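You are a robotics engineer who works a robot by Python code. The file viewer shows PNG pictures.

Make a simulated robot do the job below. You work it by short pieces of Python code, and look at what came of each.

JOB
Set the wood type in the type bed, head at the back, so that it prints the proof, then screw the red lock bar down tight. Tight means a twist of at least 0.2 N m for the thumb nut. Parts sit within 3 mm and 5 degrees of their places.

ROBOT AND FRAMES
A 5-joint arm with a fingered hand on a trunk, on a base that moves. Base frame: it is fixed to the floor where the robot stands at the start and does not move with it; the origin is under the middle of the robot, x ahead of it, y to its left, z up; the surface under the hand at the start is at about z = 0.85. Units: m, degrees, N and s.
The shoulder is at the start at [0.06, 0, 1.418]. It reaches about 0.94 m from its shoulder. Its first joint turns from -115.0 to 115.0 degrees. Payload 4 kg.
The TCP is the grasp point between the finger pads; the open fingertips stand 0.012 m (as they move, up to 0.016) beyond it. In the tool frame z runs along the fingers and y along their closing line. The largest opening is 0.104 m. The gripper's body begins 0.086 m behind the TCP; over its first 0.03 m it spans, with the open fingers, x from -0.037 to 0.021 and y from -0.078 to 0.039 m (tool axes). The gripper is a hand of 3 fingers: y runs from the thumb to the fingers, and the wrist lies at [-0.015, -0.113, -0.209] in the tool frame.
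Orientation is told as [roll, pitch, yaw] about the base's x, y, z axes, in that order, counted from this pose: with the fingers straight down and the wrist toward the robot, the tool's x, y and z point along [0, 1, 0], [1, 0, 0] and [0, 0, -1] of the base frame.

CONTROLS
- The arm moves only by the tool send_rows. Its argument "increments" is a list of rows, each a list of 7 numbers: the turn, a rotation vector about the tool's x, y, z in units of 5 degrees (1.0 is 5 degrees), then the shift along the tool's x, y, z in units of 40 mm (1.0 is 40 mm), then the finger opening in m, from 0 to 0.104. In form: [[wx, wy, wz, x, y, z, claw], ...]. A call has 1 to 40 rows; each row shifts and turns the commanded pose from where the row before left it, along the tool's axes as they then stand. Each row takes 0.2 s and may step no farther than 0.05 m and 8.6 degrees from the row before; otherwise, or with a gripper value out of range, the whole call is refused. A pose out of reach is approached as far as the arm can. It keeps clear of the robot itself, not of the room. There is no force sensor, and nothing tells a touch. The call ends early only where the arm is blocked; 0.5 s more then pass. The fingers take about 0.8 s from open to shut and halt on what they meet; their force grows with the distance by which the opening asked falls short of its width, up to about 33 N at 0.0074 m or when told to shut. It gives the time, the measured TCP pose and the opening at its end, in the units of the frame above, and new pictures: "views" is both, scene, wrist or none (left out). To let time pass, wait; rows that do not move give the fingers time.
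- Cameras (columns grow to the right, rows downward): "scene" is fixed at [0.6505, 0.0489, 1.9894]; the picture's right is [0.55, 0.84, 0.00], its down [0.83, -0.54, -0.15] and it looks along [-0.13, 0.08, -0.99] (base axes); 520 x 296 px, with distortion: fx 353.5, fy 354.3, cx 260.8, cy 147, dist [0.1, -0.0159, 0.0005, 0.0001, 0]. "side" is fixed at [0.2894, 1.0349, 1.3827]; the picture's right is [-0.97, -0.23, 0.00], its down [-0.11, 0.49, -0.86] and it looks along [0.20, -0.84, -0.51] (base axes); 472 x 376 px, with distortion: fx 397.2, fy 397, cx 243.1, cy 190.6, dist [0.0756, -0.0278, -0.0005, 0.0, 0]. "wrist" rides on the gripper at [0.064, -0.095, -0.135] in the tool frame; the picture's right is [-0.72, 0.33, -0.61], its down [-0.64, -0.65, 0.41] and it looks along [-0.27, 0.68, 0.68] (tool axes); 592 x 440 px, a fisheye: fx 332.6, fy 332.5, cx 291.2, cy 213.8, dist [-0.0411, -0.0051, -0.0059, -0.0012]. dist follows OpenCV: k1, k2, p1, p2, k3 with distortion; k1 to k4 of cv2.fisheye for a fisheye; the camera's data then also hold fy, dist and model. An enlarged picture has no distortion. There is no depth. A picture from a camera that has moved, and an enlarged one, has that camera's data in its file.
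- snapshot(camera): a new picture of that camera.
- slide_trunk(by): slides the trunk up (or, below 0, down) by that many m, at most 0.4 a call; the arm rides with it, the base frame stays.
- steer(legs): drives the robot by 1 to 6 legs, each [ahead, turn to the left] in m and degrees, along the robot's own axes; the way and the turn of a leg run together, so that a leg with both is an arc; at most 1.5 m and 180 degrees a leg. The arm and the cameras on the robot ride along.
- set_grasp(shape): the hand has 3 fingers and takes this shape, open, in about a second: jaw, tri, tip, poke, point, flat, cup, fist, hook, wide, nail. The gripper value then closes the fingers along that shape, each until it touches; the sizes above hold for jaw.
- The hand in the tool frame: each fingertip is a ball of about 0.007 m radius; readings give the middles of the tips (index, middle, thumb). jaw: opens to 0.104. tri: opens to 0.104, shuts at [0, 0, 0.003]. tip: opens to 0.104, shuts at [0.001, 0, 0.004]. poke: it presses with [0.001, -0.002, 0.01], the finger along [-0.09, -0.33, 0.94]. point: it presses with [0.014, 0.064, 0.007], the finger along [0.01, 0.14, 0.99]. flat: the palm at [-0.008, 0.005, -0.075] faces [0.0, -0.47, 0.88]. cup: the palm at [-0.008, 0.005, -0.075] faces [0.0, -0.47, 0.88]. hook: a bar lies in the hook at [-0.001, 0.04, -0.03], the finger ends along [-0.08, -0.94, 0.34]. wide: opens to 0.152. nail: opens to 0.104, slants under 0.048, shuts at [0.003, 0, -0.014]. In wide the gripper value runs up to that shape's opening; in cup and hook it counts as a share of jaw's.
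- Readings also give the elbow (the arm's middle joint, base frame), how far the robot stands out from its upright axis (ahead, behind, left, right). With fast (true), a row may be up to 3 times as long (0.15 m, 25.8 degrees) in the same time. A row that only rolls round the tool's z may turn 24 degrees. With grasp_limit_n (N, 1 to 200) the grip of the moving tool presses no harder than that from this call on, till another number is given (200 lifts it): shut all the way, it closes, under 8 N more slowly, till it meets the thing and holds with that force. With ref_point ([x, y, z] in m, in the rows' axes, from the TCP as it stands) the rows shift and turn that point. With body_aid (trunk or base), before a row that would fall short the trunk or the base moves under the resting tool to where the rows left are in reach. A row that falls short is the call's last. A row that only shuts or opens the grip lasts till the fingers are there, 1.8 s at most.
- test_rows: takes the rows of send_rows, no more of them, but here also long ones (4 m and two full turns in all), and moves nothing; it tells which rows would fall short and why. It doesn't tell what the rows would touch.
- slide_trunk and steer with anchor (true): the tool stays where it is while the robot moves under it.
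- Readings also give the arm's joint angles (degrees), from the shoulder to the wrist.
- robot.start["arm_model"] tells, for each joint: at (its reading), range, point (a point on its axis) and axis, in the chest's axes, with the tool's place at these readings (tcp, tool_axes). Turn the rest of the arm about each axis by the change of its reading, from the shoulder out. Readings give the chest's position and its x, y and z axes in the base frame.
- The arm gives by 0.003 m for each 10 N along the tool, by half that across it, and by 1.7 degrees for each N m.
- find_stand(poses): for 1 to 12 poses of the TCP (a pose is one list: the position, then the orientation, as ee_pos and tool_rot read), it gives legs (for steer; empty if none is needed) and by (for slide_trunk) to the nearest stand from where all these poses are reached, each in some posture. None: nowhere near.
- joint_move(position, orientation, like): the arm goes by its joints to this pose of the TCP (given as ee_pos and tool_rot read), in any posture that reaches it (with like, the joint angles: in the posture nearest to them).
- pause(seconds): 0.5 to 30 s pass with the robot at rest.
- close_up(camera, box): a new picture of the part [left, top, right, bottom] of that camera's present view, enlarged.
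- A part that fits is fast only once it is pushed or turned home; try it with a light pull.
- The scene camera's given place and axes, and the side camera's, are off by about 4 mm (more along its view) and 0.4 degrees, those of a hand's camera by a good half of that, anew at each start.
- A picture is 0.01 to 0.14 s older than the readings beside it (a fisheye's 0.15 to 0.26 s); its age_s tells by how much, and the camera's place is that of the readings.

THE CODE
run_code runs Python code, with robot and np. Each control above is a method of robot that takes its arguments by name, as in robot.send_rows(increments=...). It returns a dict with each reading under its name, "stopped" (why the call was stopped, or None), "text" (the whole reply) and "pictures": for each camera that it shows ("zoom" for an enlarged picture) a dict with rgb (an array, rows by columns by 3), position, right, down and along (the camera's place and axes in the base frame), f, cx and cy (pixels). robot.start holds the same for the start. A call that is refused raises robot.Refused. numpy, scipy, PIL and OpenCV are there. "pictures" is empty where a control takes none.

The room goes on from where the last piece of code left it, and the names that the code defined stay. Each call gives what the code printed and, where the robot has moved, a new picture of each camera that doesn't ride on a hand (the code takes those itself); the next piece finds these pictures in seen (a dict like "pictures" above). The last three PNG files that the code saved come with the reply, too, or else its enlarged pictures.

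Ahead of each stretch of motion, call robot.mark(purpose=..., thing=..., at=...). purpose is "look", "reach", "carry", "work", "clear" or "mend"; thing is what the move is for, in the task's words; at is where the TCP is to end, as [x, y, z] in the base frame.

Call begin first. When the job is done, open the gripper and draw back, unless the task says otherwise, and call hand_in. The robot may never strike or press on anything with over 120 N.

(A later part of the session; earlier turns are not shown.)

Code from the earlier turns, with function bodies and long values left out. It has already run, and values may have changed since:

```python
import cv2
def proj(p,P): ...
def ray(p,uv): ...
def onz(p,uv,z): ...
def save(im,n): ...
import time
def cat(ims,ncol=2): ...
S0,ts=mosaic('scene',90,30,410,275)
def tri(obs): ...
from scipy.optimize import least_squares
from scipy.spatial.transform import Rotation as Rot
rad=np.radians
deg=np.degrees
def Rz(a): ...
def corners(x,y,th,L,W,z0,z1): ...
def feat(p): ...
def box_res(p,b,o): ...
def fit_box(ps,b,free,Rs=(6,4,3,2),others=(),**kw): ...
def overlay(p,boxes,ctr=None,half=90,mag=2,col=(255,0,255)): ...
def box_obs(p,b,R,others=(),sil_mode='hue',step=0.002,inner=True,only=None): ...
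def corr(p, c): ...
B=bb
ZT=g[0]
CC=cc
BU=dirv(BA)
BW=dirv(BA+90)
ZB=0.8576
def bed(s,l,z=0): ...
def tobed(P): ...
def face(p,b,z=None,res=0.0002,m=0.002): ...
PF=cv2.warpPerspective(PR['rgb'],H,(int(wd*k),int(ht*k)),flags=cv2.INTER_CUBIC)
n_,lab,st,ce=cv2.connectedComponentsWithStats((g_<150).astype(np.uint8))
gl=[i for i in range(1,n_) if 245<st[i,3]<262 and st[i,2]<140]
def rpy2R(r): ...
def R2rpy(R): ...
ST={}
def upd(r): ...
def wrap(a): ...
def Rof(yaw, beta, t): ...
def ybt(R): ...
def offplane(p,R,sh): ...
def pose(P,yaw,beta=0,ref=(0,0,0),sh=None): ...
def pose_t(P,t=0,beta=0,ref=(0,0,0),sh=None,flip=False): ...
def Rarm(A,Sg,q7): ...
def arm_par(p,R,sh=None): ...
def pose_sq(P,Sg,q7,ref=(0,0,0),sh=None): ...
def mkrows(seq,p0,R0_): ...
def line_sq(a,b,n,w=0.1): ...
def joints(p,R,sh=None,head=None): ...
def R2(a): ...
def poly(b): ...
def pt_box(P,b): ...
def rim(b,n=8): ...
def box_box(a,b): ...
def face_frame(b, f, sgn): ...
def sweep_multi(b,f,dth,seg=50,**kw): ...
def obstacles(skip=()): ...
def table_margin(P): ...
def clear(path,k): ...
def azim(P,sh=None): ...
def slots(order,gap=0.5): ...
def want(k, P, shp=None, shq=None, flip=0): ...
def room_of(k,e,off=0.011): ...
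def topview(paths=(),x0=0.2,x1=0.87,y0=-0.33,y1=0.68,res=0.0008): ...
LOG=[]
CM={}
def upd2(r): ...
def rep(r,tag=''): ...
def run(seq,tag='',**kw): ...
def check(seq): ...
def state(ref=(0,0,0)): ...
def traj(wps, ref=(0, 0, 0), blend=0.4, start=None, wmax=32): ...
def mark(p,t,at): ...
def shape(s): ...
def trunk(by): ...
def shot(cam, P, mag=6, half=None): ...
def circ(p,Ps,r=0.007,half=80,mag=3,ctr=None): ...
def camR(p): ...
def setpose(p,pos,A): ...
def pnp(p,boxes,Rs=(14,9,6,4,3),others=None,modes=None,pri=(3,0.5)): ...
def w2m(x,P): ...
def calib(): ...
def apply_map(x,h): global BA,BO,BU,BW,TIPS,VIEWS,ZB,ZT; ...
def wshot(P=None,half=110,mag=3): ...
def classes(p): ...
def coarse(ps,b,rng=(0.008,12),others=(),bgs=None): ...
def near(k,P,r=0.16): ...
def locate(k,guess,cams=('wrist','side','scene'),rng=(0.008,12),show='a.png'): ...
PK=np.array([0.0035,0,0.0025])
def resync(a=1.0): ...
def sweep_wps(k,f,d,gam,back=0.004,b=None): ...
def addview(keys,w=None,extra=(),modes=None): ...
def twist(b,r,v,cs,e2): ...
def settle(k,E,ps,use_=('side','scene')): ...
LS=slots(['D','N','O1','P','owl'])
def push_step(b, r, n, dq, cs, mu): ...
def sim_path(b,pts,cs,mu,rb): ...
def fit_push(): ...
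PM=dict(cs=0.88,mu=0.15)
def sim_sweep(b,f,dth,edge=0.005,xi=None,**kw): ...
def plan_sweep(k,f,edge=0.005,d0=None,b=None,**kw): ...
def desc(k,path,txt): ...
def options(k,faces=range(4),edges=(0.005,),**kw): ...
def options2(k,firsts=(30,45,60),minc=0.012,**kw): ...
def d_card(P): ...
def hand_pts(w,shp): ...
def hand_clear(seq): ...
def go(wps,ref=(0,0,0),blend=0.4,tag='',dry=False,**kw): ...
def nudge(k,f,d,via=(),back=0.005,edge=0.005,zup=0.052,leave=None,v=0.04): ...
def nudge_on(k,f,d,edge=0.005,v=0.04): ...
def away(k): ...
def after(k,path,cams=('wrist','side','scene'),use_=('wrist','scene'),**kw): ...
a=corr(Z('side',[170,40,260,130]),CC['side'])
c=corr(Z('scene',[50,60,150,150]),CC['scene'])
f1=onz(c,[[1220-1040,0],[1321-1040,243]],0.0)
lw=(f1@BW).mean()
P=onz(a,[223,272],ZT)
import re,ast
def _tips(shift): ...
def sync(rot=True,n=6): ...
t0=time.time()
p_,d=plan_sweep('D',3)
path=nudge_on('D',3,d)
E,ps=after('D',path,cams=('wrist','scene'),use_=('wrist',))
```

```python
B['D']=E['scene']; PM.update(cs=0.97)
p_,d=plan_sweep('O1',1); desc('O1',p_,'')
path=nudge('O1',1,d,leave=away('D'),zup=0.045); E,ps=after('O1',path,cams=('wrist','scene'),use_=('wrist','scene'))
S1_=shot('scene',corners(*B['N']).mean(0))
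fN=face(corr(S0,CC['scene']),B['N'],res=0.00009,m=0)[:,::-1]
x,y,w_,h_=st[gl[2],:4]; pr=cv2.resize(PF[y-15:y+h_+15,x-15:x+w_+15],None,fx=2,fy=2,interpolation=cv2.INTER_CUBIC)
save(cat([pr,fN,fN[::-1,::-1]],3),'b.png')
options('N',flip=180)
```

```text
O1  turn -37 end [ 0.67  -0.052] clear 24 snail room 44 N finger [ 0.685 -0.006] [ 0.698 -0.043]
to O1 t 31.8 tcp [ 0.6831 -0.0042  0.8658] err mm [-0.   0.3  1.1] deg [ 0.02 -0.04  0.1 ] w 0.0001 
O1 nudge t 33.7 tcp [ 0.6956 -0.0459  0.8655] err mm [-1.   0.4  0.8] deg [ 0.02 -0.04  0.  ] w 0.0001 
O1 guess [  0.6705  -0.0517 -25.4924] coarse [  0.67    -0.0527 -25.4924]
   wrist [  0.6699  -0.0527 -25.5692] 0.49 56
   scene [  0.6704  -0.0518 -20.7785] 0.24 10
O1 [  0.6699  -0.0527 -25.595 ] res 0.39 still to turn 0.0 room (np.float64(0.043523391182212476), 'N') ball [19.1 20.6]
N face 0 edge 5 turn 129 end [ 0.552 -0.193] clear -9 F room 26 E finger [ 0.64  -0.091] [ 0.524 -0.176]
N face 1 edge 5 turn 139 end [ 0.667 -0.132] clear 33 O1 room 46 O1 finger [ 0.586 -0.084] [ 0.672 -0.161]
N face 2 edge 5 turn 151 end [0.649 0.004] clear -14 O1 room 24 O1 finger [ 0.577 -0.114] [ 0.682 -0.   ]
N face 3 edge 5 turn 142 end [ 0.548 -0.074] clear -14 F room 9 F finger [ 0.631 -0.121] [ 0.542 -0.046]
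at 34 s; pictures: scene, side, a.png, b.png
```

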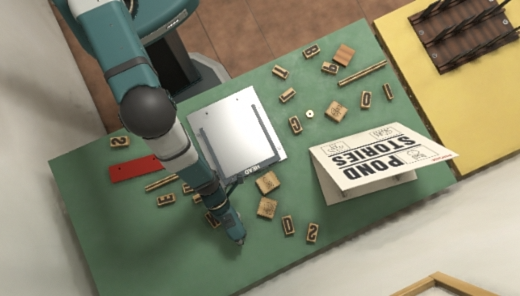

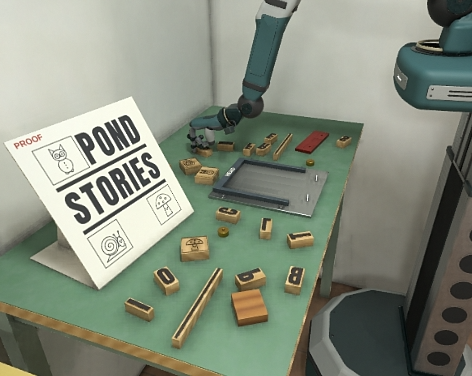

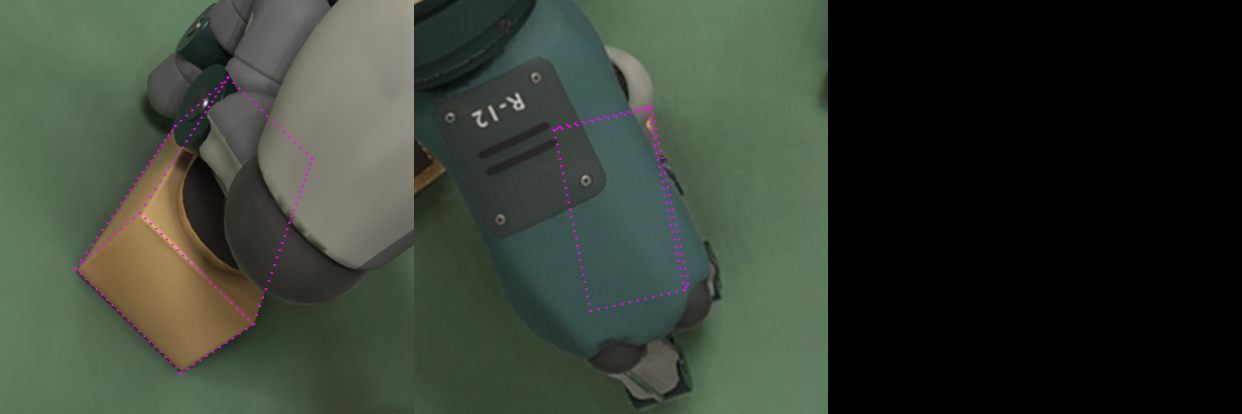

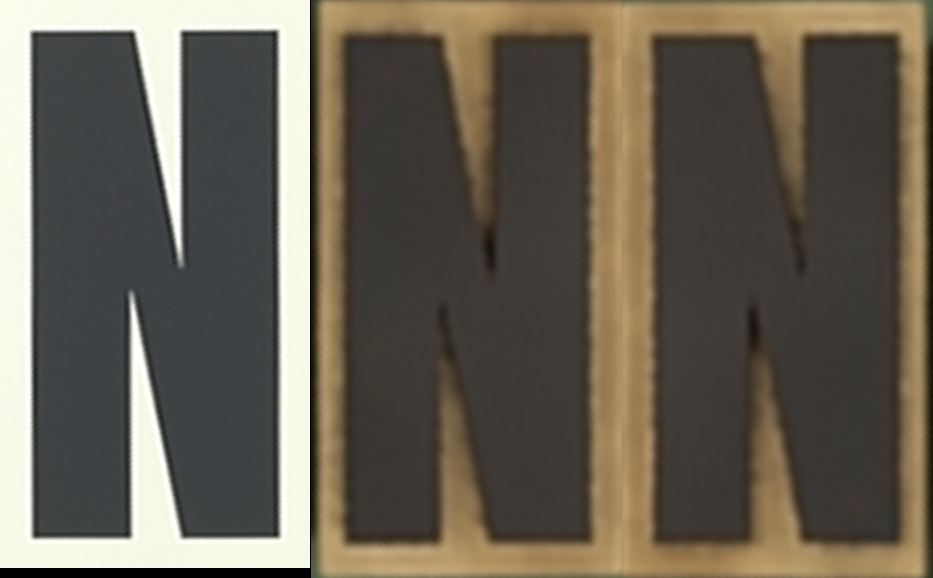

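```python
B['N'][2]-=180
p_,d=plan_sweep('N',1); desc('N',p_,'')
path=nudge('N',1,75,leave=away('O1'),zup=0.045); E,ps=after('N',path,cams=('wrist','side','scene'),use_=('side','scene'))
```

```text
N  turn 142 end [ 0.548 -0.074] clear -14 F room 9 F finger [ 0.631 -0.121] [ 0.542 -0.046]
to N t 35.8 tcp [ 0.6289 -0.1285  0.8642] err mm [-0.7  0.5 -0.5] deg [-0.11 -0.11  0.03] w 0.0001 
N nudge t 38.7 tcp [ 0.6081 -0.0522  0.8641] err mm [-0.1  0.1 -0.6] deg [-0.   -0.14 -0.04] w 0.0001 
N guess [ 5.86200e-01 -6.60000e-02 -9.99535e+01] coarse [ 5.852000e-01 -6.200000e-02 -1.010785e+02]
   wrist [ 5.854000e-01 -6.210000e-02 -1.021994e+02] 0.16 64
   side [ 5.850000e-01 -6.230000e-02 -1.005428e+02] 0.16 75
   scene [ 5.847000e-01 -6.220000e-02 -1.010471e+02] 0.05 21
N [ 5.850000e-01 -6.220000e-02 -1.005696e+02] res 0.17 still to turn 69.4 room (np.float64(0.030984052819020846), 'F') ball [-17.7  20.8]
at 39 s; pictures: scene, side, a.png
```

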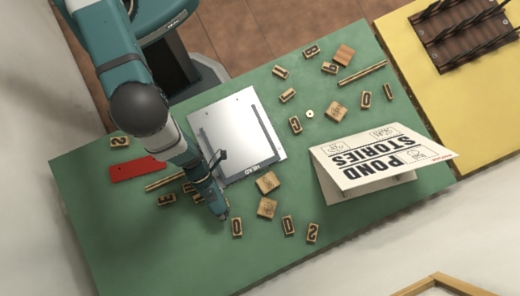

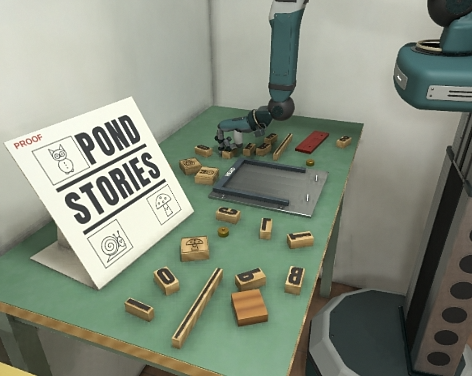

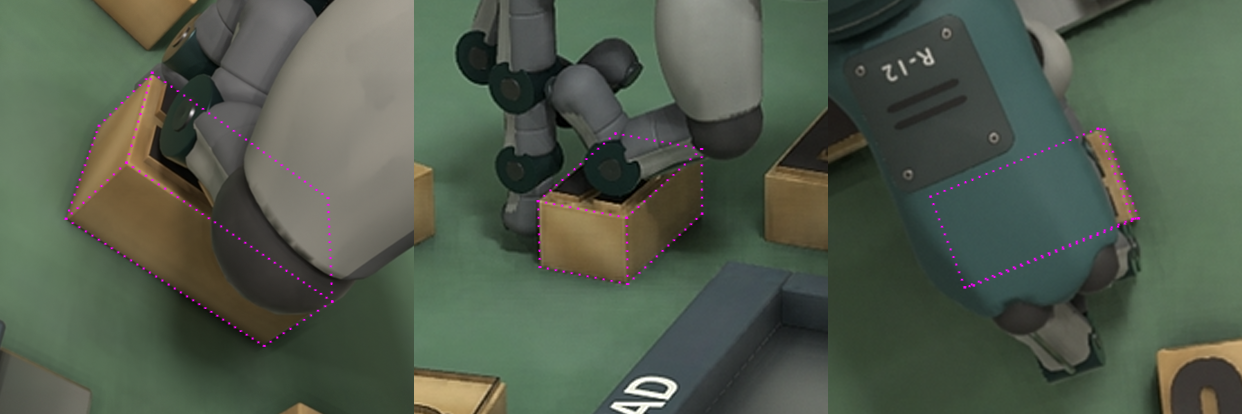

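```python
def unov(p,b,uv,half,mag): return proj(p,corners(*b).mean(0))-half+np.array(uv)/mag
hub,e=tri([(ps[0],unov(ps[0],E['wrist'],(186,117),230,0.9)),(ps[1],unov(ps[1],E['side'],(611-414,168),115,1.8))])
print('thumb hub',hub,e,hub[2]-ZT,ST['R'].T@(hub-ST['p']))
options('N')
for k in ['F','O1']:
    c_=corners(*B[k]).mean(0); print(k,(fit_box([shot('side',c_),shot('scene',c_)],B[k],[0,1,2],Rs=(5,3,2),inner=False)[0]-B[k])[:3]*[1000,1000,1])
```

```text
thumb hub [ 0.58121093 -0.03816216  0.88533033] [6.796918408418629e-05, 6.796918408426538e-05] 0.03370335344460007 [ 0.01059977 -0.02060093 -0.02888004]
N face 0 edge 5 turn 77 end [0.564 0.008] clear -15 plate room -28 plate finger [ 0.588 -0.096] [0.597 0.003]
N face 1 edge 5 turn 68 end [ 0.547 -0.07 ] clear -12 F room 9 plate finger [ 0.609 -0.045] [ 0.54  -0.042]
N face 2 edge 5 turn 63 end [ 0.595 -0.123] clear 10 F room 19 F finger [ 0.582 -0.029] [ 0.564 -0.111]
N face 3 edge 5 turn 71 end [ 0.625 -0.053] clear -7 O1 room 2 O1 finger [ 0.561 -0.079] [ 0.633 -0.08 ]
F [ 0.06550158 -0.19766527 -0.066543  ]
O1 [-1.44013598 -0.31104543 -0.1336208 ]
at 39 s; pictures: 257_zoom.png, 258_zoom.png, 259_zoom.png
```

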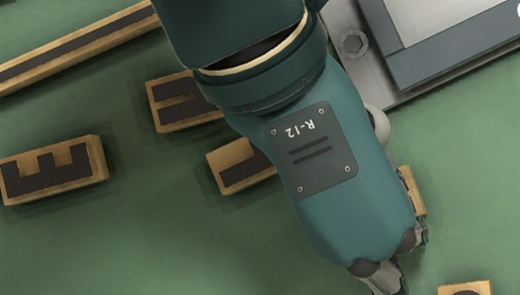

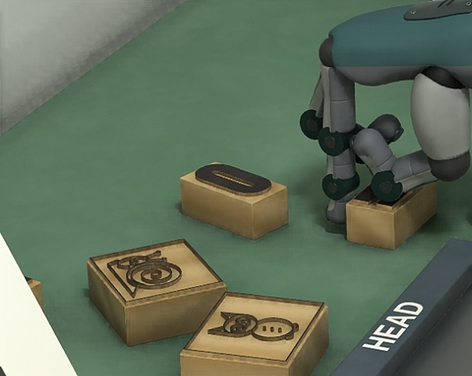

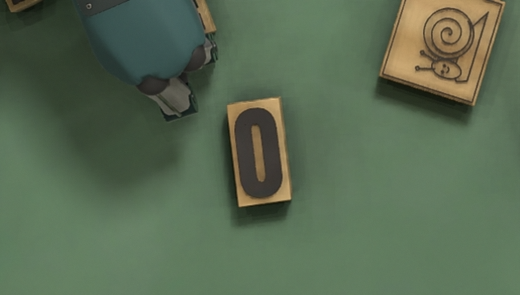

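```python
HP=0.0125; RB=0.0068
b=B['N']; path=sim_sweep(b,2,36,0.004); assert clear(path,'N')[0]>0.008
L_=lambda x,y:np.r_[b[:2]+R2(b[2])@np.array([x,y])/1000,ZT+HP]
pts=[np.r_[fp,ZT+HP] for _,fp in path[::4]]+[np.r_[path[-1][1],ZT+HP]]
mark('work','turn N sort upright',pts[-1])
go([(L_(-22,24),None,None,0.05),(L_(-33,24),None,None,0.06),(L_(-38,14),None,None,0.06),(L_(-38,-6),None,None,0.06),(L_(-36,-9.8),None,None,0.04)]+[(q,None,None,0.04) for q in pts],ref=PK,blend=0.2,tag='N nudge'); ST['sw']=(b.copy(),pts)
E,ps=after('N',path,cams=('wrist','side','scene'),use_=('side','scene'))
options('N',(2,3),(0.004,))
```

```text
N nudge t 41.6 tcp [ 0.5582 -0.0758  0.8675] err mm [ 0.3 -1.5  1.3] deg [-0.04 -0.24 -0.02] w 0.0001 
N guess [  0.5827  -0.0962 -64.5696] coarse [  0.5824  -0.0992 -70.5696]
   wrist [  0.582   -0.1006 -72.2997] 0.22 26
   side [  0.5824  -0.099  -70.2301] 0.23 65
   scene [  0.5825  -0.099  -70.2791] 0.21 62
N [  0.5824  -0.099  -70.2918] res 0.25 still to turn 35.2 room (np.float64(0.019795189022039073), 'F') ball [-33.1 -13.1]
N face 2 edge 4 turn 33 end [ 0.595 -0.127] clear 10 F room 19 F finger [ 0.562 -0.072] [ 0.563 -0.115]
N face 3 edge 4 turn 37 end [ 0.601 -0.09 ] clear 17 F room 20 F finger [ 0.57  -0.127] [ 0.608 -0.119]
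at 42 s; pictures: scene, side, a.png
```

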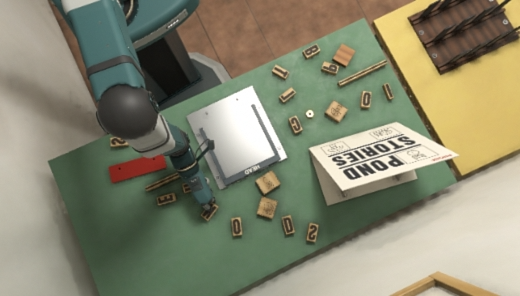

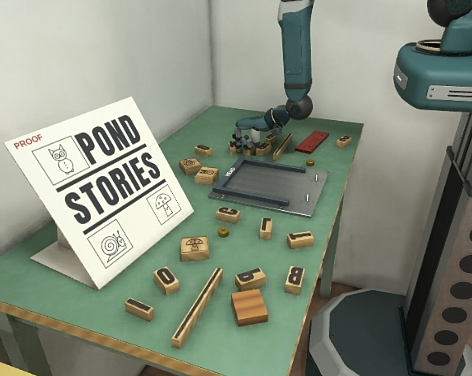

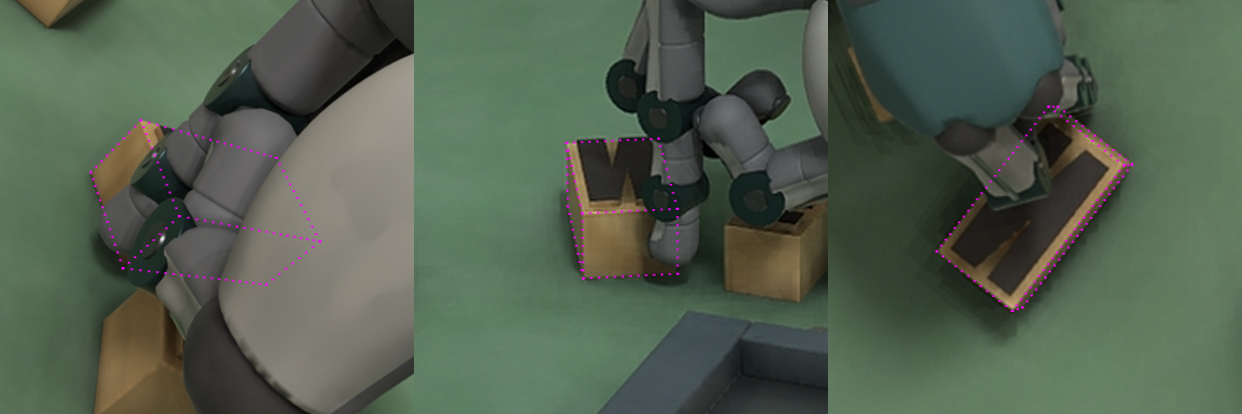

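```python
PM.update(cs=1.03,mu=0.2)
p_,d=plan_sweep('N',2,0.005); desc('N',p_,''); assert clear(p_,'N')[0]>0.005
path=nudge_on('N',2,d,0.005); E,ps=after('N',path,cams=('wrist','side','scene'),use_=('side','scene'))
```

```text
N  turn 32 end [ 0.598 -0.133] clear 11 F room 22 F finger [ 0.563 -0.071] [ 0.566 -0.119]
N nudge t 43.5 tcp [ 0.5643 -0.1212  0.8666] err mm [0.1 0.5 0.4] deg [-0.02 -0.14  0.11] w 0.0001 
N guess [  0.5975  -0.1317 -38.1068] coarse [  0.601   -0.1282 -42.9818]
   wrist [  0.6032  -0.1297 -42.681 ] 0.06 56
   side [  0.6005  -0.1277 -43.041 ] 0.21 95
   scene [  0.6008  -0.128  -42.3542] 0.22 79
N [  0.6008  -0.128  -42.4738] res 0.22 still to turn 4.9 room (np.float64(0.02637290693386625), 'F') ball [-33.  -16.4]
at 44 s; pictures: scene, side, a.png
```

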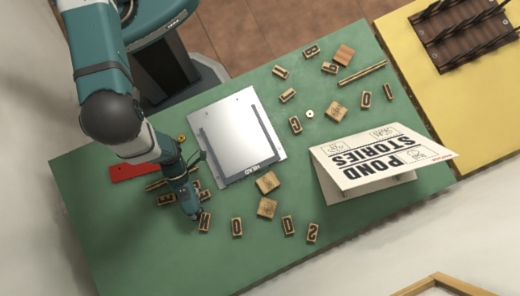

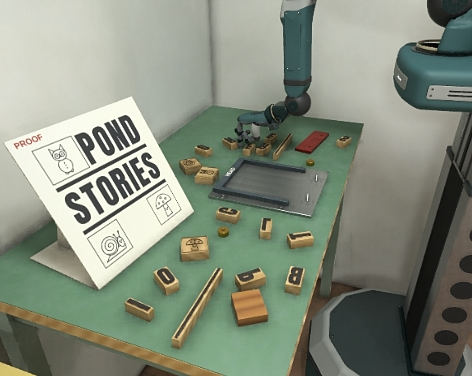

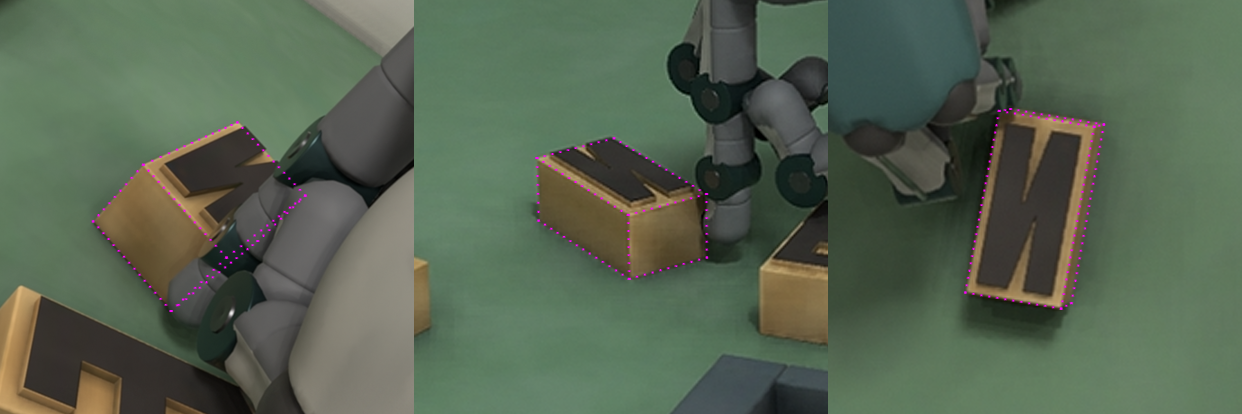

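```python
b=B['N']; path=sim_sweep(b,2,5.0,0.004)
pts=[np.r_[fp,ZT+HP] for _,fp in path]
mark('work','turn N sort upright',pts[-1])
go([(L_(-35,-14),None,None,0.04),(L_(-35,-10),None,None,0.04)]+[(q,None,None,0.03) for q in pts],ref=PK,blend=0.2,tag='N nudge'); ST['sw']=(b.copy(),pts)
E,ps=after('N',path,cams=('wrist','side','scene'),use_=('side','scene'))
```

```text
N nudge t 44.6 tcp [ 0.5705 -0.1232  0.8657] err mm [ 0.4  0.2 -0.5] deg [-0.02 -0.14  0.11] w 0.0001 
N guess [  0.6042  -0.1322 -37.4738] coarse [  0.6054  -0.131  -39.3488]
   wrist [  0.606   -0.1321 -39.9407] 0.03 57
   side [  0.605   -0.1306 -39.8605] 0.14 88
   scene [  0.6053  -0.1309 -39.476 ] 0.2 79
N [  0.6053  -0.1309 -39.6564] res 0.21 still to turn 1.9 room (np.float64(0.030197637287018755), 'F') ball [-33. -13.]
at 45 s; pictures: scene, side, a.png
```

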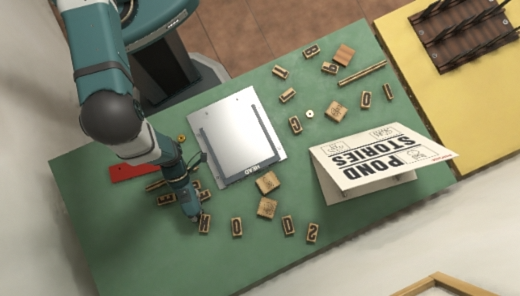

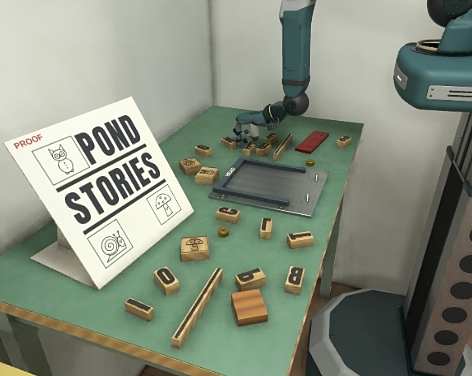

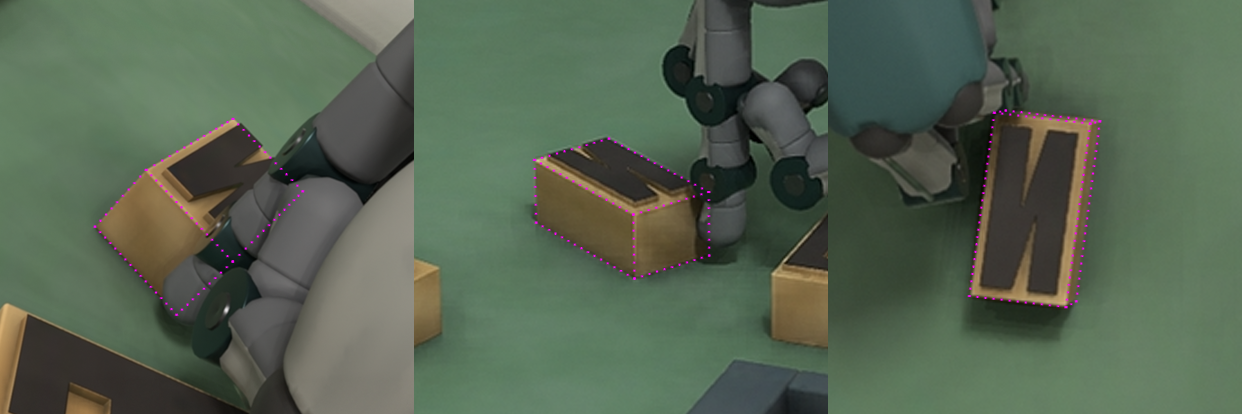

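```python
def remeasure(k,cams=('scene',),show=None):
    c_=corners(*B[k]).mean(0); ps=[shot(c,c_) for c in cams]; b,e,n=fit_box(ps,B[k],[0,1,2],Rs=(6,4,3,2),inner=False,others=near(k,B[k],0.3))
    print(k,b[:3].round(4),'moved',((b-B[k])[:3]*[1000,1000,1]).round(1),'res',round(e,2),n); B[k]=b
    if show: save(cat([overlay(p,[b],half=115,mag=1.8) for p in ps],2),show)
    return ps
for k in ['D','owl','O1','P']: remeasure(k)
def sq_of(P,yaw,beta=0,ref=(0,0,0)):
    p,R=pose(P,yaw,beta,ref); return np.array(arm_par(p,R)[1:])
b=B['D']; Pg=np.r_[b[:2],ZT+0.013]; sq=sq_of(Pg,b[2]); print(sq,ybt(pose(Pg,b[2])[1]))
mark('reach','D sort',Pg)
cur=state(PK)[:3]; c2=cur+np.r_[away('N'),0]*0.002
go([(c2+[0,0,0.004],None,None,0.04),(np.r_[c2[:2],ZT+0.055],None,None,0.12),(Pg+[-0.02,-0.015,0.06],sq,None,0.2)],ref=PK,tag='over D')
shape('tip'); CM['w']=0.104
go([(Pg+[0,0,0.035],sq,0.066,0.12)],ref=(0,0,0.003),tag='hover'); print(ST['tips'])
w=wshot(Pg); save(w['rgb'],'a.png'); save(shot('scene',Pg)['rgb'],'b.png')
```

```text
D [  0.7516   0.0845 -18.6528] moved [ 0.1  0.1 -0.4] res 0.28 79
owl [ 0.6072  0.1035 -0.667 ] moved [-0.5 -0.6  0.5] res 0.38 115
O1 [  0.6686  -0.0531 -25.5215] moved [-1.4 -0.4  0.1] res 0.15 79
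P [ 0.4026  0.4853 37.879 ] moved [-0.1  0.7  0.7] res 0.19 99
[139.13281962  29.43217187] (np.float64(-18.65282349322464), np.float64(-0.0), np.float64(18.754959212106765))
over D t 47.3 tcp [0.7294 0.0663 0.9267] err mm [-0.8  0.6  0.8] deg [0.02 0.21 0.21] w 0.0001 
tip t 48.2 tcp [0.7294 0.0663 0.9267] err mm [-0.8  0.6  0.8] deg [0.11 0.17 0.21] w 0.0979 
[[-0.0003, 0.0575, 0.003], [-0.009, -0.0041, -0.0468], [0.0007, -0.0557, 0.0028]]
hover t 49.7 tcp [0.75   0.085  0.9016] err mm [-1.3  1.4 -0.9] deg [ 0.14  0.27 -0.07] w 0.0705 
[[-0.0004  0.0368  0.0049]
 [-0.0084 -0.0029 -0.0479]
 [ 0.0006 -0.0383  0.0038]]
at 50 s; pictures: scene, side, a.png, b.png
```

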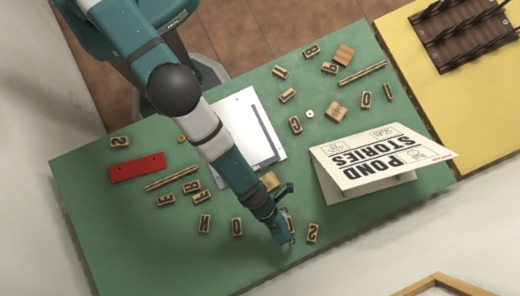

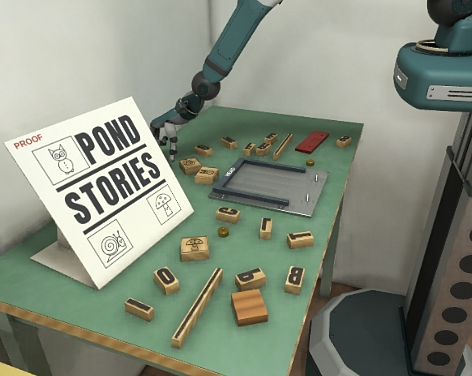

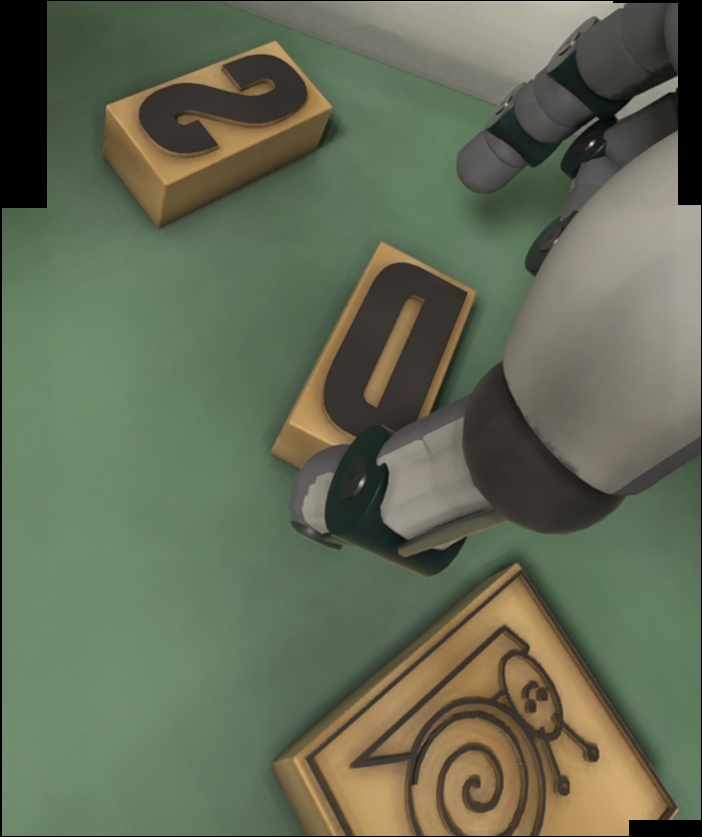

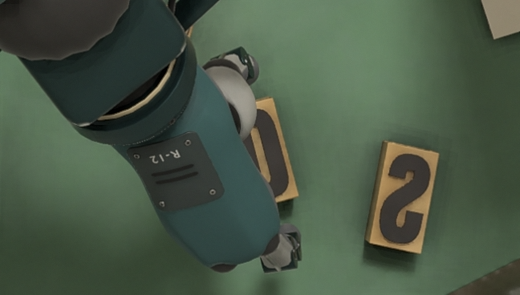

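```python
r=robot.snapshot(camera='wrist'); print(list(r))
q=addview(['D','S1','snail'],w); x_,h_=calib()
tw=ST['p']+ST['tips']@ST['R'].T
print('tips in D frame',((tw[:,:2]-B['D'][:2])@R2(B['D'][2])*1000).round(1),(tw[:,2]-ZT).round(4))
save(cat([circ(w,[tw[0],tw[2]],half=260,mag=1.2,ctr=tw[[0,2]].mean(0)),circ(shot('scene',tw[[0,2]].mean(0)),[tw[0],tw[2]],half=120,mag=2.6,ctr=tw[[0,2]].mean(0))],2),'a.png')
print(robot.test_rows(increments=[[0,0,0,0,0,0,0.066]])['text'],(CM['p']+ST['tips']@CM['R'].T).round(4))
```

```text
['stopped', 'text', 'taken', 'pictures']
pnp [-0.73 -1.19 -0.97 -0.66  0.   -0.1 ] 0.32 241
map [-0.21  0.53  0.04  0.    0.    0.06 -2.18] eye [-0.84 -1.64 -3.63 -0.34 -0.12  0.06] sd [0.49 0.46 0.56 0.01 0.01 0.07 1.3 ] rms 1.15
tips in D frame [[ 35.1   1. ]
 [ -4.4 -23.5]
 [-40.    1.8]] [0.045  0.0926 0.0468]
every row is in reach
fingertips at the last pose, as now bent (base frame): [[0.786, 0.074, 0.898], [0.74, 0.062, 0.946], [0.716, 0.097, 0.899]] [[0.7866 0.0729 0.8977]
 [0.7411 0.0624 0.9451]
 [0.7156 0.0976 0.8991]]
at 50 s; pictures: scene, side, a.png
```

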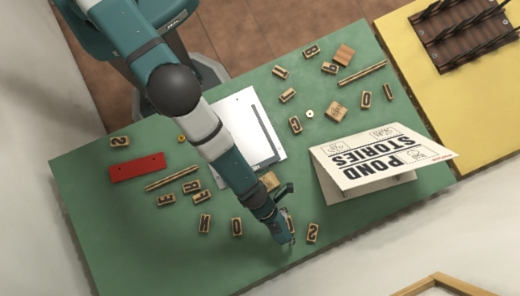

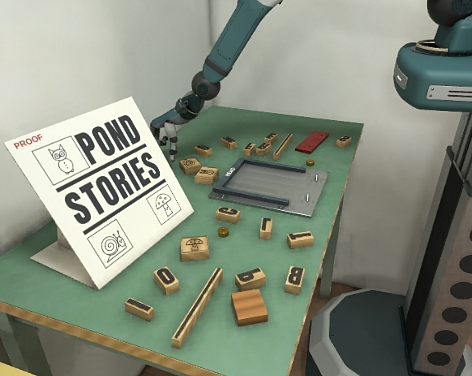

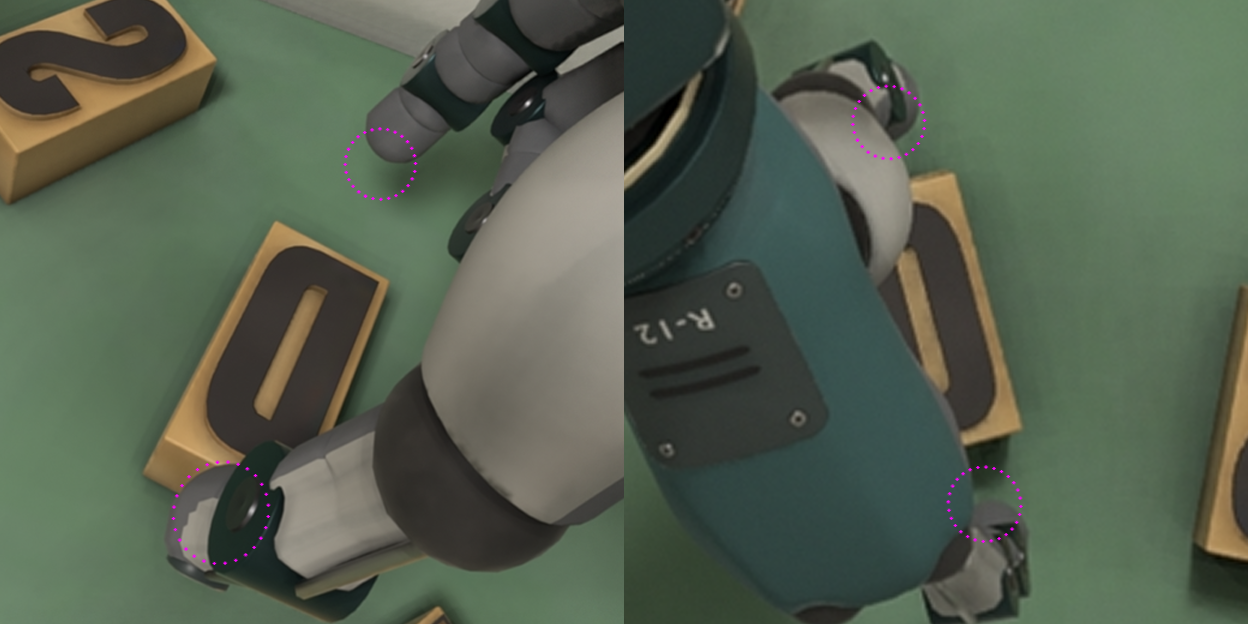

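```python
def traj(wps,ref=(0,0,0),blend=0.4,start=None,wmax=32):
    X=[state(ref) if start is None else start]; T=[0]
    for P,sq,w,v in wps:
        x=X[-1].copy()
        if P is not None: x[:3]=P
        if sq is not None: x[3:5]=sq
        if w is not None: x[5]=w
        ps=[pose_sq(y[:3],y[3],y[4],ref) for y in np.linspace(X[-1],x,7)]
        ang=max(deg(Rot.from_matrix(a[1].T@b[1]).magnitude()) for a,b in zip(ps,ps[1:]))*6
        dist=max(np.linalg.norm(a[0]-b[0]) for a,b in zip(ps,ps[1:]))*6
        T.append(T[-1]+max(dist/v,ang/wmax,1e-3)); X.append(x)
    X=np.array(X); T=np.array(T); n=max(1,int(np.ceil((T[-1]+blend)/0.2-1e-6))); ts=np.arange(1,n+1)*(T[-1]+blend)/n
    seq=[]
    for t in ts:
        tt=t-np.linspace(0,blend,21) if blend else np.array([t]); x=np.array([np.interp(tt,T,X[:,i]).mean() for i in range(5)])
        w=X[min(len(T)-1,max(1,np.searchsorted(T,t-blend/2)))][5]   # the opening steps at the start of its leg
        seq.append(pose_sq(x[:3],x[3],x[4],ref)+(float(w),))
    seq[-1]=seq[-1][:2]+(float(X[-1][5]),)
    return seq
TP=np.array([0.0,0,0.004]); HG=0.0125
Pg=np.r_[B['D'][:2],ZT+HG]; sq=sq_of(Pg,B['D'][2],ref=TP)
go([(Pg+[0,0,0.012],sq,0.066,0.08),(Pg,None,None,0.04)],ref=TP,tag='down'); print(ST['tips'])
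w=wshot(Pg); tw=ST['p']+ST['tips']@ST['R'].T
print('tips in D frame',((tw[:,:2]-B['D'][:2])@R2(B['D'][2])*1000).round(1),(tw[:,2]-ZT).round(4))
save(cat([circ(w,[tw[0],tw[2]],half=260,mag=1.2,ctr=tw[[0,2]].mean(0)),circ(shot('scene',tw[[0,2]].mean(0)),[tw[0],tw[2]],half=120,mag=2.6,ctr=tw[[0,2]].mean(0))],2),'a.png')
```

```text
down t 51.2 tcp [0.7526 0.0847 0.869 ] err mm [1.4 1.4 1.1] deg [ 0.19  0.15 -0.15] w 0.0632 
[[ 0.0003  0.0398  0.0044]
 [-0.0097 -0.0037 -0.0474]
 [-0.0001 -0.0409  0.0036]]
tips in D frame [[ 40.7   2.1]
 [ -2.7 -24. ]
 [-40.    1.6]] [0.0132 0.0591 0.0141]
at 51 s; pictures: scene, side, a.png
```

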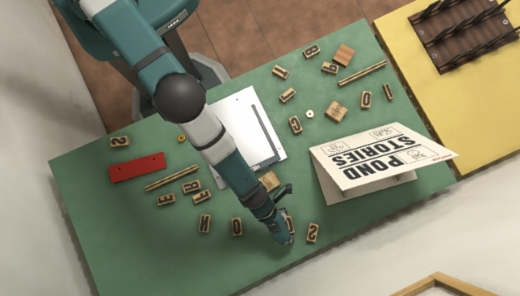

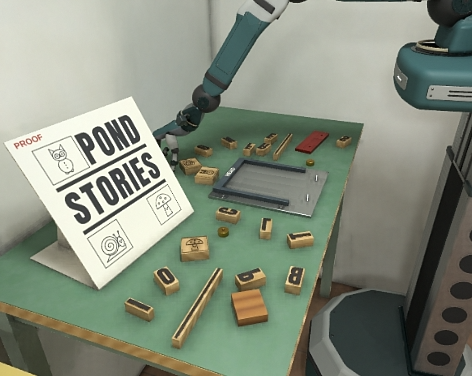

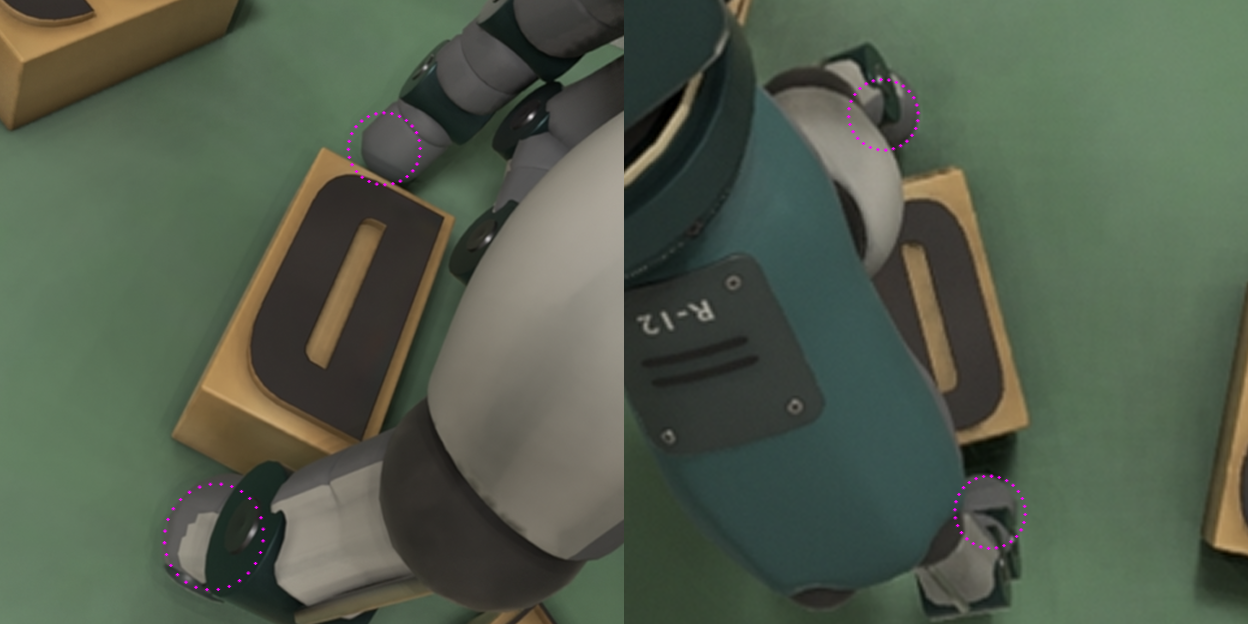

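```python
def hold(w,n=1,tag='grip',**kw): return run([(CM['p'],CM['R'],w)]*n,tag,**kw)
def boxT(b):
    T=np.eye(4); T[:3,:3]=Rz(b[2]); T[:3,3]=[b[0],b[1],(b[5]+b[6])/2]; return T
def toolT(p=None,R=None):
    T=np.eye(4); T[:3,:3]=ST['R'] if R is None else R; T[:3,3]=ST['p'] if p is None else p; return T
def in_frame(p,T):
    # the camera as seen from the frame T
    R=T[:3,:3]; q=setpose(p,R.T@(p['position']-T[:3,3]),R.T@camR(p)); return q
def fit6(ps,T,dims,Rs=(10,6,4,3),modes=None,pri=(3,3)):
    b=np.array([0,0,0,dims[0],dims[1],-dims[2]/2,dims[2]/2]); T=T.copy()
    for p in ps: feat(p)
    def mv(v):
        D_=np.eye(4); D_[:3,:3]=Rot.from_rotvec(rad(v[3:])).as_matrix(); D_[:3,3]=v[:3]/1000; return T@D_
    v=np.zeros(6)
    for R in Rs:
        obs=[box_obs(in_frame(p,mv(v)),b,R*(1 if p.get('cam')=='wrist' else 0.6),inner=R<=4,sil_mode=modes or 'hue') for p in ps]
        r=least_squares(lambda v:np.concatenate([box_res(in_frame(p,mv(v)),b,o) for p,o in zip(ps,obs)]+[v[:3]/pri[0]*0.5,v[3:]/pri[1]*0.5]),v,loss='cauchy',f_scale=max(0.5,R/5)); v=r.x
    return mv(v),v,float(np.median(np.abs(r.fun))),len(r.fun)
def ov6(p,T,dims,**kw): return overlay(in_frame(p,T),[np.array([0,0,0,dims[0],dims[1],-dims[2]/2,dims[2]/2])],**kw)
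def dims(k): return (B[k][3],B[k][4],B[k][6]-B[k][5])
def descT(T):
    e=Rot.from_matrix(T[:3,:3]).as_euler('xyz',degrees=True); return 'pos %s bed %s roll %.1f pitch %.1f yaw %.1f'%(T[:3,3].round(4),tobed(T[:3,3]).round(1),*e)
mark('carry','D sort',bed(48,LS['D'],ZB+HG))
hold(0.0,grasp_limit_n=8); print(ST['tips'])
HELD=np.linalg.inv(toolT())@boxT(B['D'])
w=wshot(Pg); T,v_,e,n=fit6([w],toolT()@HELD,dims('D')); print('gripped',v_.round(2),e,n,descT(T)); H0=np.linalg.inv(toolT())@T
go([(Pg+[0,0,0.035],None,None,0.08)],ref=TP,tag='lift'); print(ST['tips'])
w2=wshot(Pg+[0,0,0.035]); T,v_,e,n=fit6([w2],toolT()@H0,dims('D')); print('lifted',v_.round(2),e,n,descT(T)); HELD=np.linalg.inv(toolT())@T
save(cat([ov6(w2,T,dims('D'),half=260,mag=1.2),ov6(shot('scene',T[:3,3]),T,dims('D'),half=120,mag=2.6)],2),'a.png')
```

```text
grip t 52.7 tcp [0.7524 0.0847 0.8692] err mm [1.2 1.4 1.3] deg [ 0.19  0.15 -0.15] w 0.0459 
[[ 0.0001  0.0293  0.0041]
 [-0.0094 -0.0045 -0.0521]
 [-0.0005 -0.0332  0.0036]]
gripped [ 0.17 -0.43  0.6  -0.55 -0.69 -0.17] 0.1803783018991731 84 pos [0.7517 0.0841 0.8626] bed [-214.2   27.6] roll -0.5 pitch -0.7 yaw -18.8
lift t 54.2 tcp [0.7509 0.0831 0.9035] err mm [-0.3 -0.2  0.6] deg [ 0.19  0.15 -0.15] w 0.0456 
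[[ 0.0001  0.0293  0.0041]
 [-0.0093 -0.0026 -0.0593]
 [-0.0005 -0.0332  0.0036]]
lifted [-0.3  -0.01  0.65  1.27  0.38 -1.09] 0.18576294277770422 24 pos [0.7499 0.0826 0.8976] bed [-212.6   25.9] roll 0.7 pitch -0.3 yaw -19.9
at 54 s; pictures: scene, side, a.png
```

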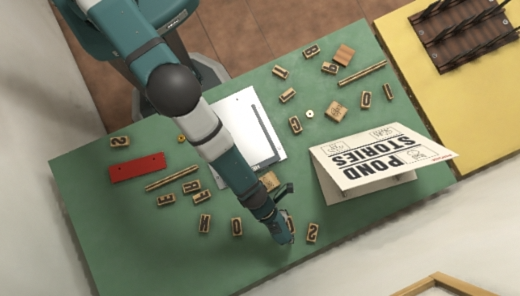

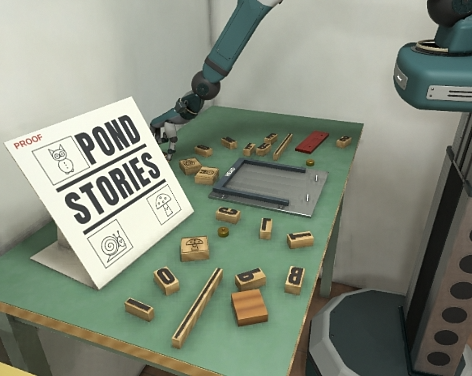

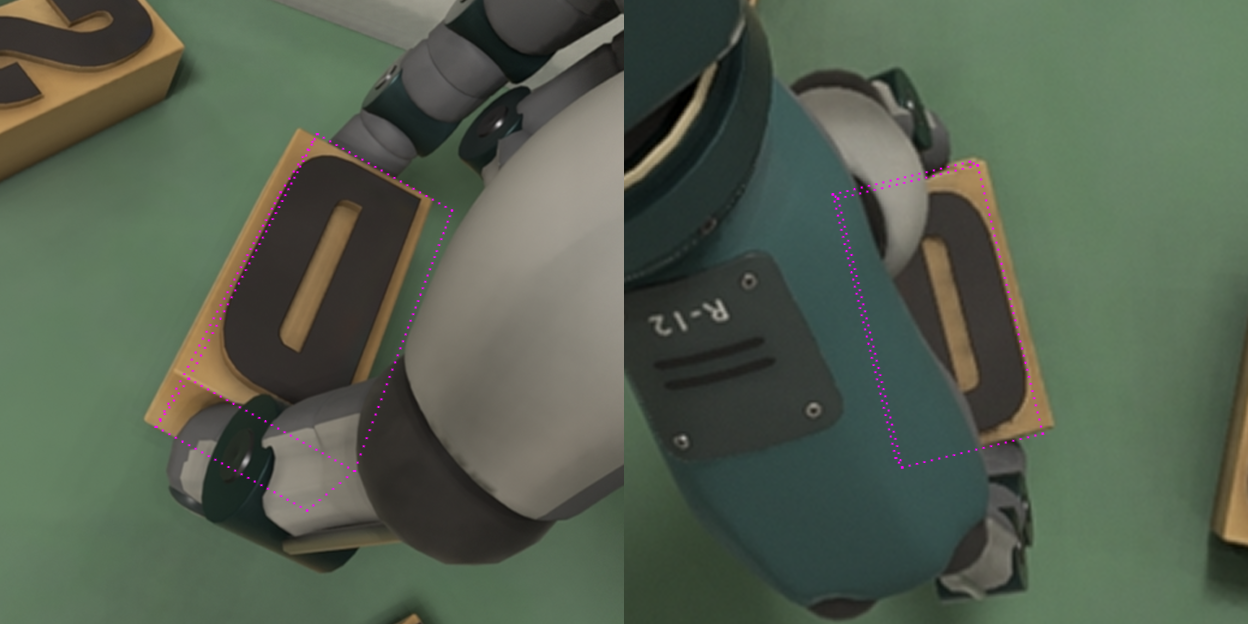

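```python
sc_=shot('scene',T[:3,3])
for roll in (0,-10,10,-20):
    T0=toolT()@H0; D_=np.eye(4); D_[:3,:3]=Rot.from_euler('x',roll,degrees=True).as_matrix(); T0=T0@D_
    T,v_,e,n=fit6([w2,sc_],T0,dims('D'),Rs=(25,18,12,8,5,3),pri=(5,10)); print(roll,v_.round(2),round(e,2),n,descT(T))
    if roll==0: T1=T
print(descT(toolT()@H0))
tw=ST['p']+ST['tips']@ST['R'].T
save(cat([ov6(w,toolT(LOG[-2]['p'],LOG[-2]['R'])@H0,dims('D'),half=260,mag=1),ov6(w2,T1,dims('D'),half=260,mag=1),ov6(sc_,T1,dims('D'),half=100,mag=2.6)],3),'a.png')
```

```text
0 [ 1.1   2.78 -2.2   1.13 -3.9   0.23] 0.43 110 pos [0.7521 0.0847 0.8947] bed [-214.6   28.3] roll 0.6 pitch -4.6 yaw -18.6
-10 [ 1.1   3.12 -1.68 11.12 -3.91 -0.13] 0.45 110 pos [0.7521 0.0847 0.8947] bed [-214.6   28.3] roll 0.6 pitch -4.6 yaw -18.6
10 [ 2.44  2.17 -3.12 -8.27  0.88 -0.01] 0.31 109 pos [0.7533 0.0842 0.8942] bed [-215.9   27.9] roll 1.2 pitch 0.2 yaw -18.7
-20 [ 0.54  2.43 -3.45  6.48 -6.28 -2.01] 0.62 109 pos [0.7511 0.0833 0.8929] bed [-213.7   26.8] roll -14.1 pitch -7.3 yaw -18.9
pos [0.7502 0.0825 0.8969] bed [-212.9   25.8] roll -0.5 pitch -0.7 yaw -18.8
at 54 s; pictures: a.png
```

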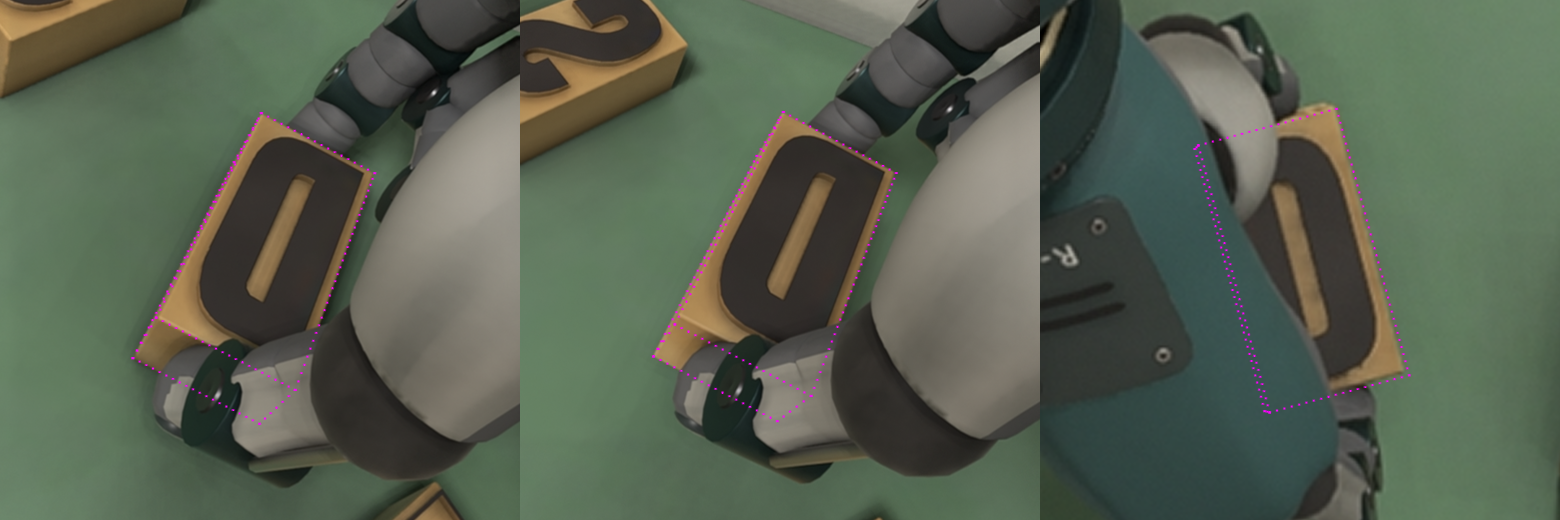

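```python
c0=robot.start['pictures']['wrist']; Rt=Rarm(36.76,114.77,3.35); Rs_=rpy2R(robot.start['tool_rot'])
CAMR=Rs_.T@camR(c0); CAMP=Rs_.T@(c0['position']-np.array(robot.start['ee_pos'])); print(CAMP,CAMR.T.round(3))
def tool_from(p):
    P,A=p['raw'] if 'raw' in p else (p['position'],camR(p)); R=A@CAMR.T; return P-R@CAMP,R
for nm,ww,L_ in (('grip',w,LOG[-2]),('lift',w2,LOG[-1])):
    p_,R_=tool_from(ww); print(nm,'cam-read',((p_-L_['p'])*1000).round(2),deg(Rot.from_matrix(R_@L_['R'].T).as_rotvec()).round(2),'cam-cmd',((p_-L_['cp'])*1000).round(2))
for i in range(2):
    s_=robot.snapshot(camera='wrist')['pictures']['wrist']; p_,R_=tool_from(s_); print(((p_-CM['p'])*1000).round(2),s_['age_s'])
```

```text
[ 0.06385095 -0.09497092 -0.1352436 ] [[-0.72   0.326 -0.612]
 [-0.64  -0.653  0.405]
 [-0.267  0.684  0.679]]
grip cam-read [-0.53 -1.09 -0.51] [-0.12  0.12 -0.13] cam-cmd [0.65 0.3  0.77]
lift cam-read [ 0.6   1.64 -0.59] [-0.03  0.05 -0.05] cam-cmd [ 0.28  1.43 -0.  ]
[ 0.28  1.43 -0.  ] 0.172
[ 0.28  1.43 -0.  ] 0.172
at 54 s; pictures: none, as the robot has not moved
```

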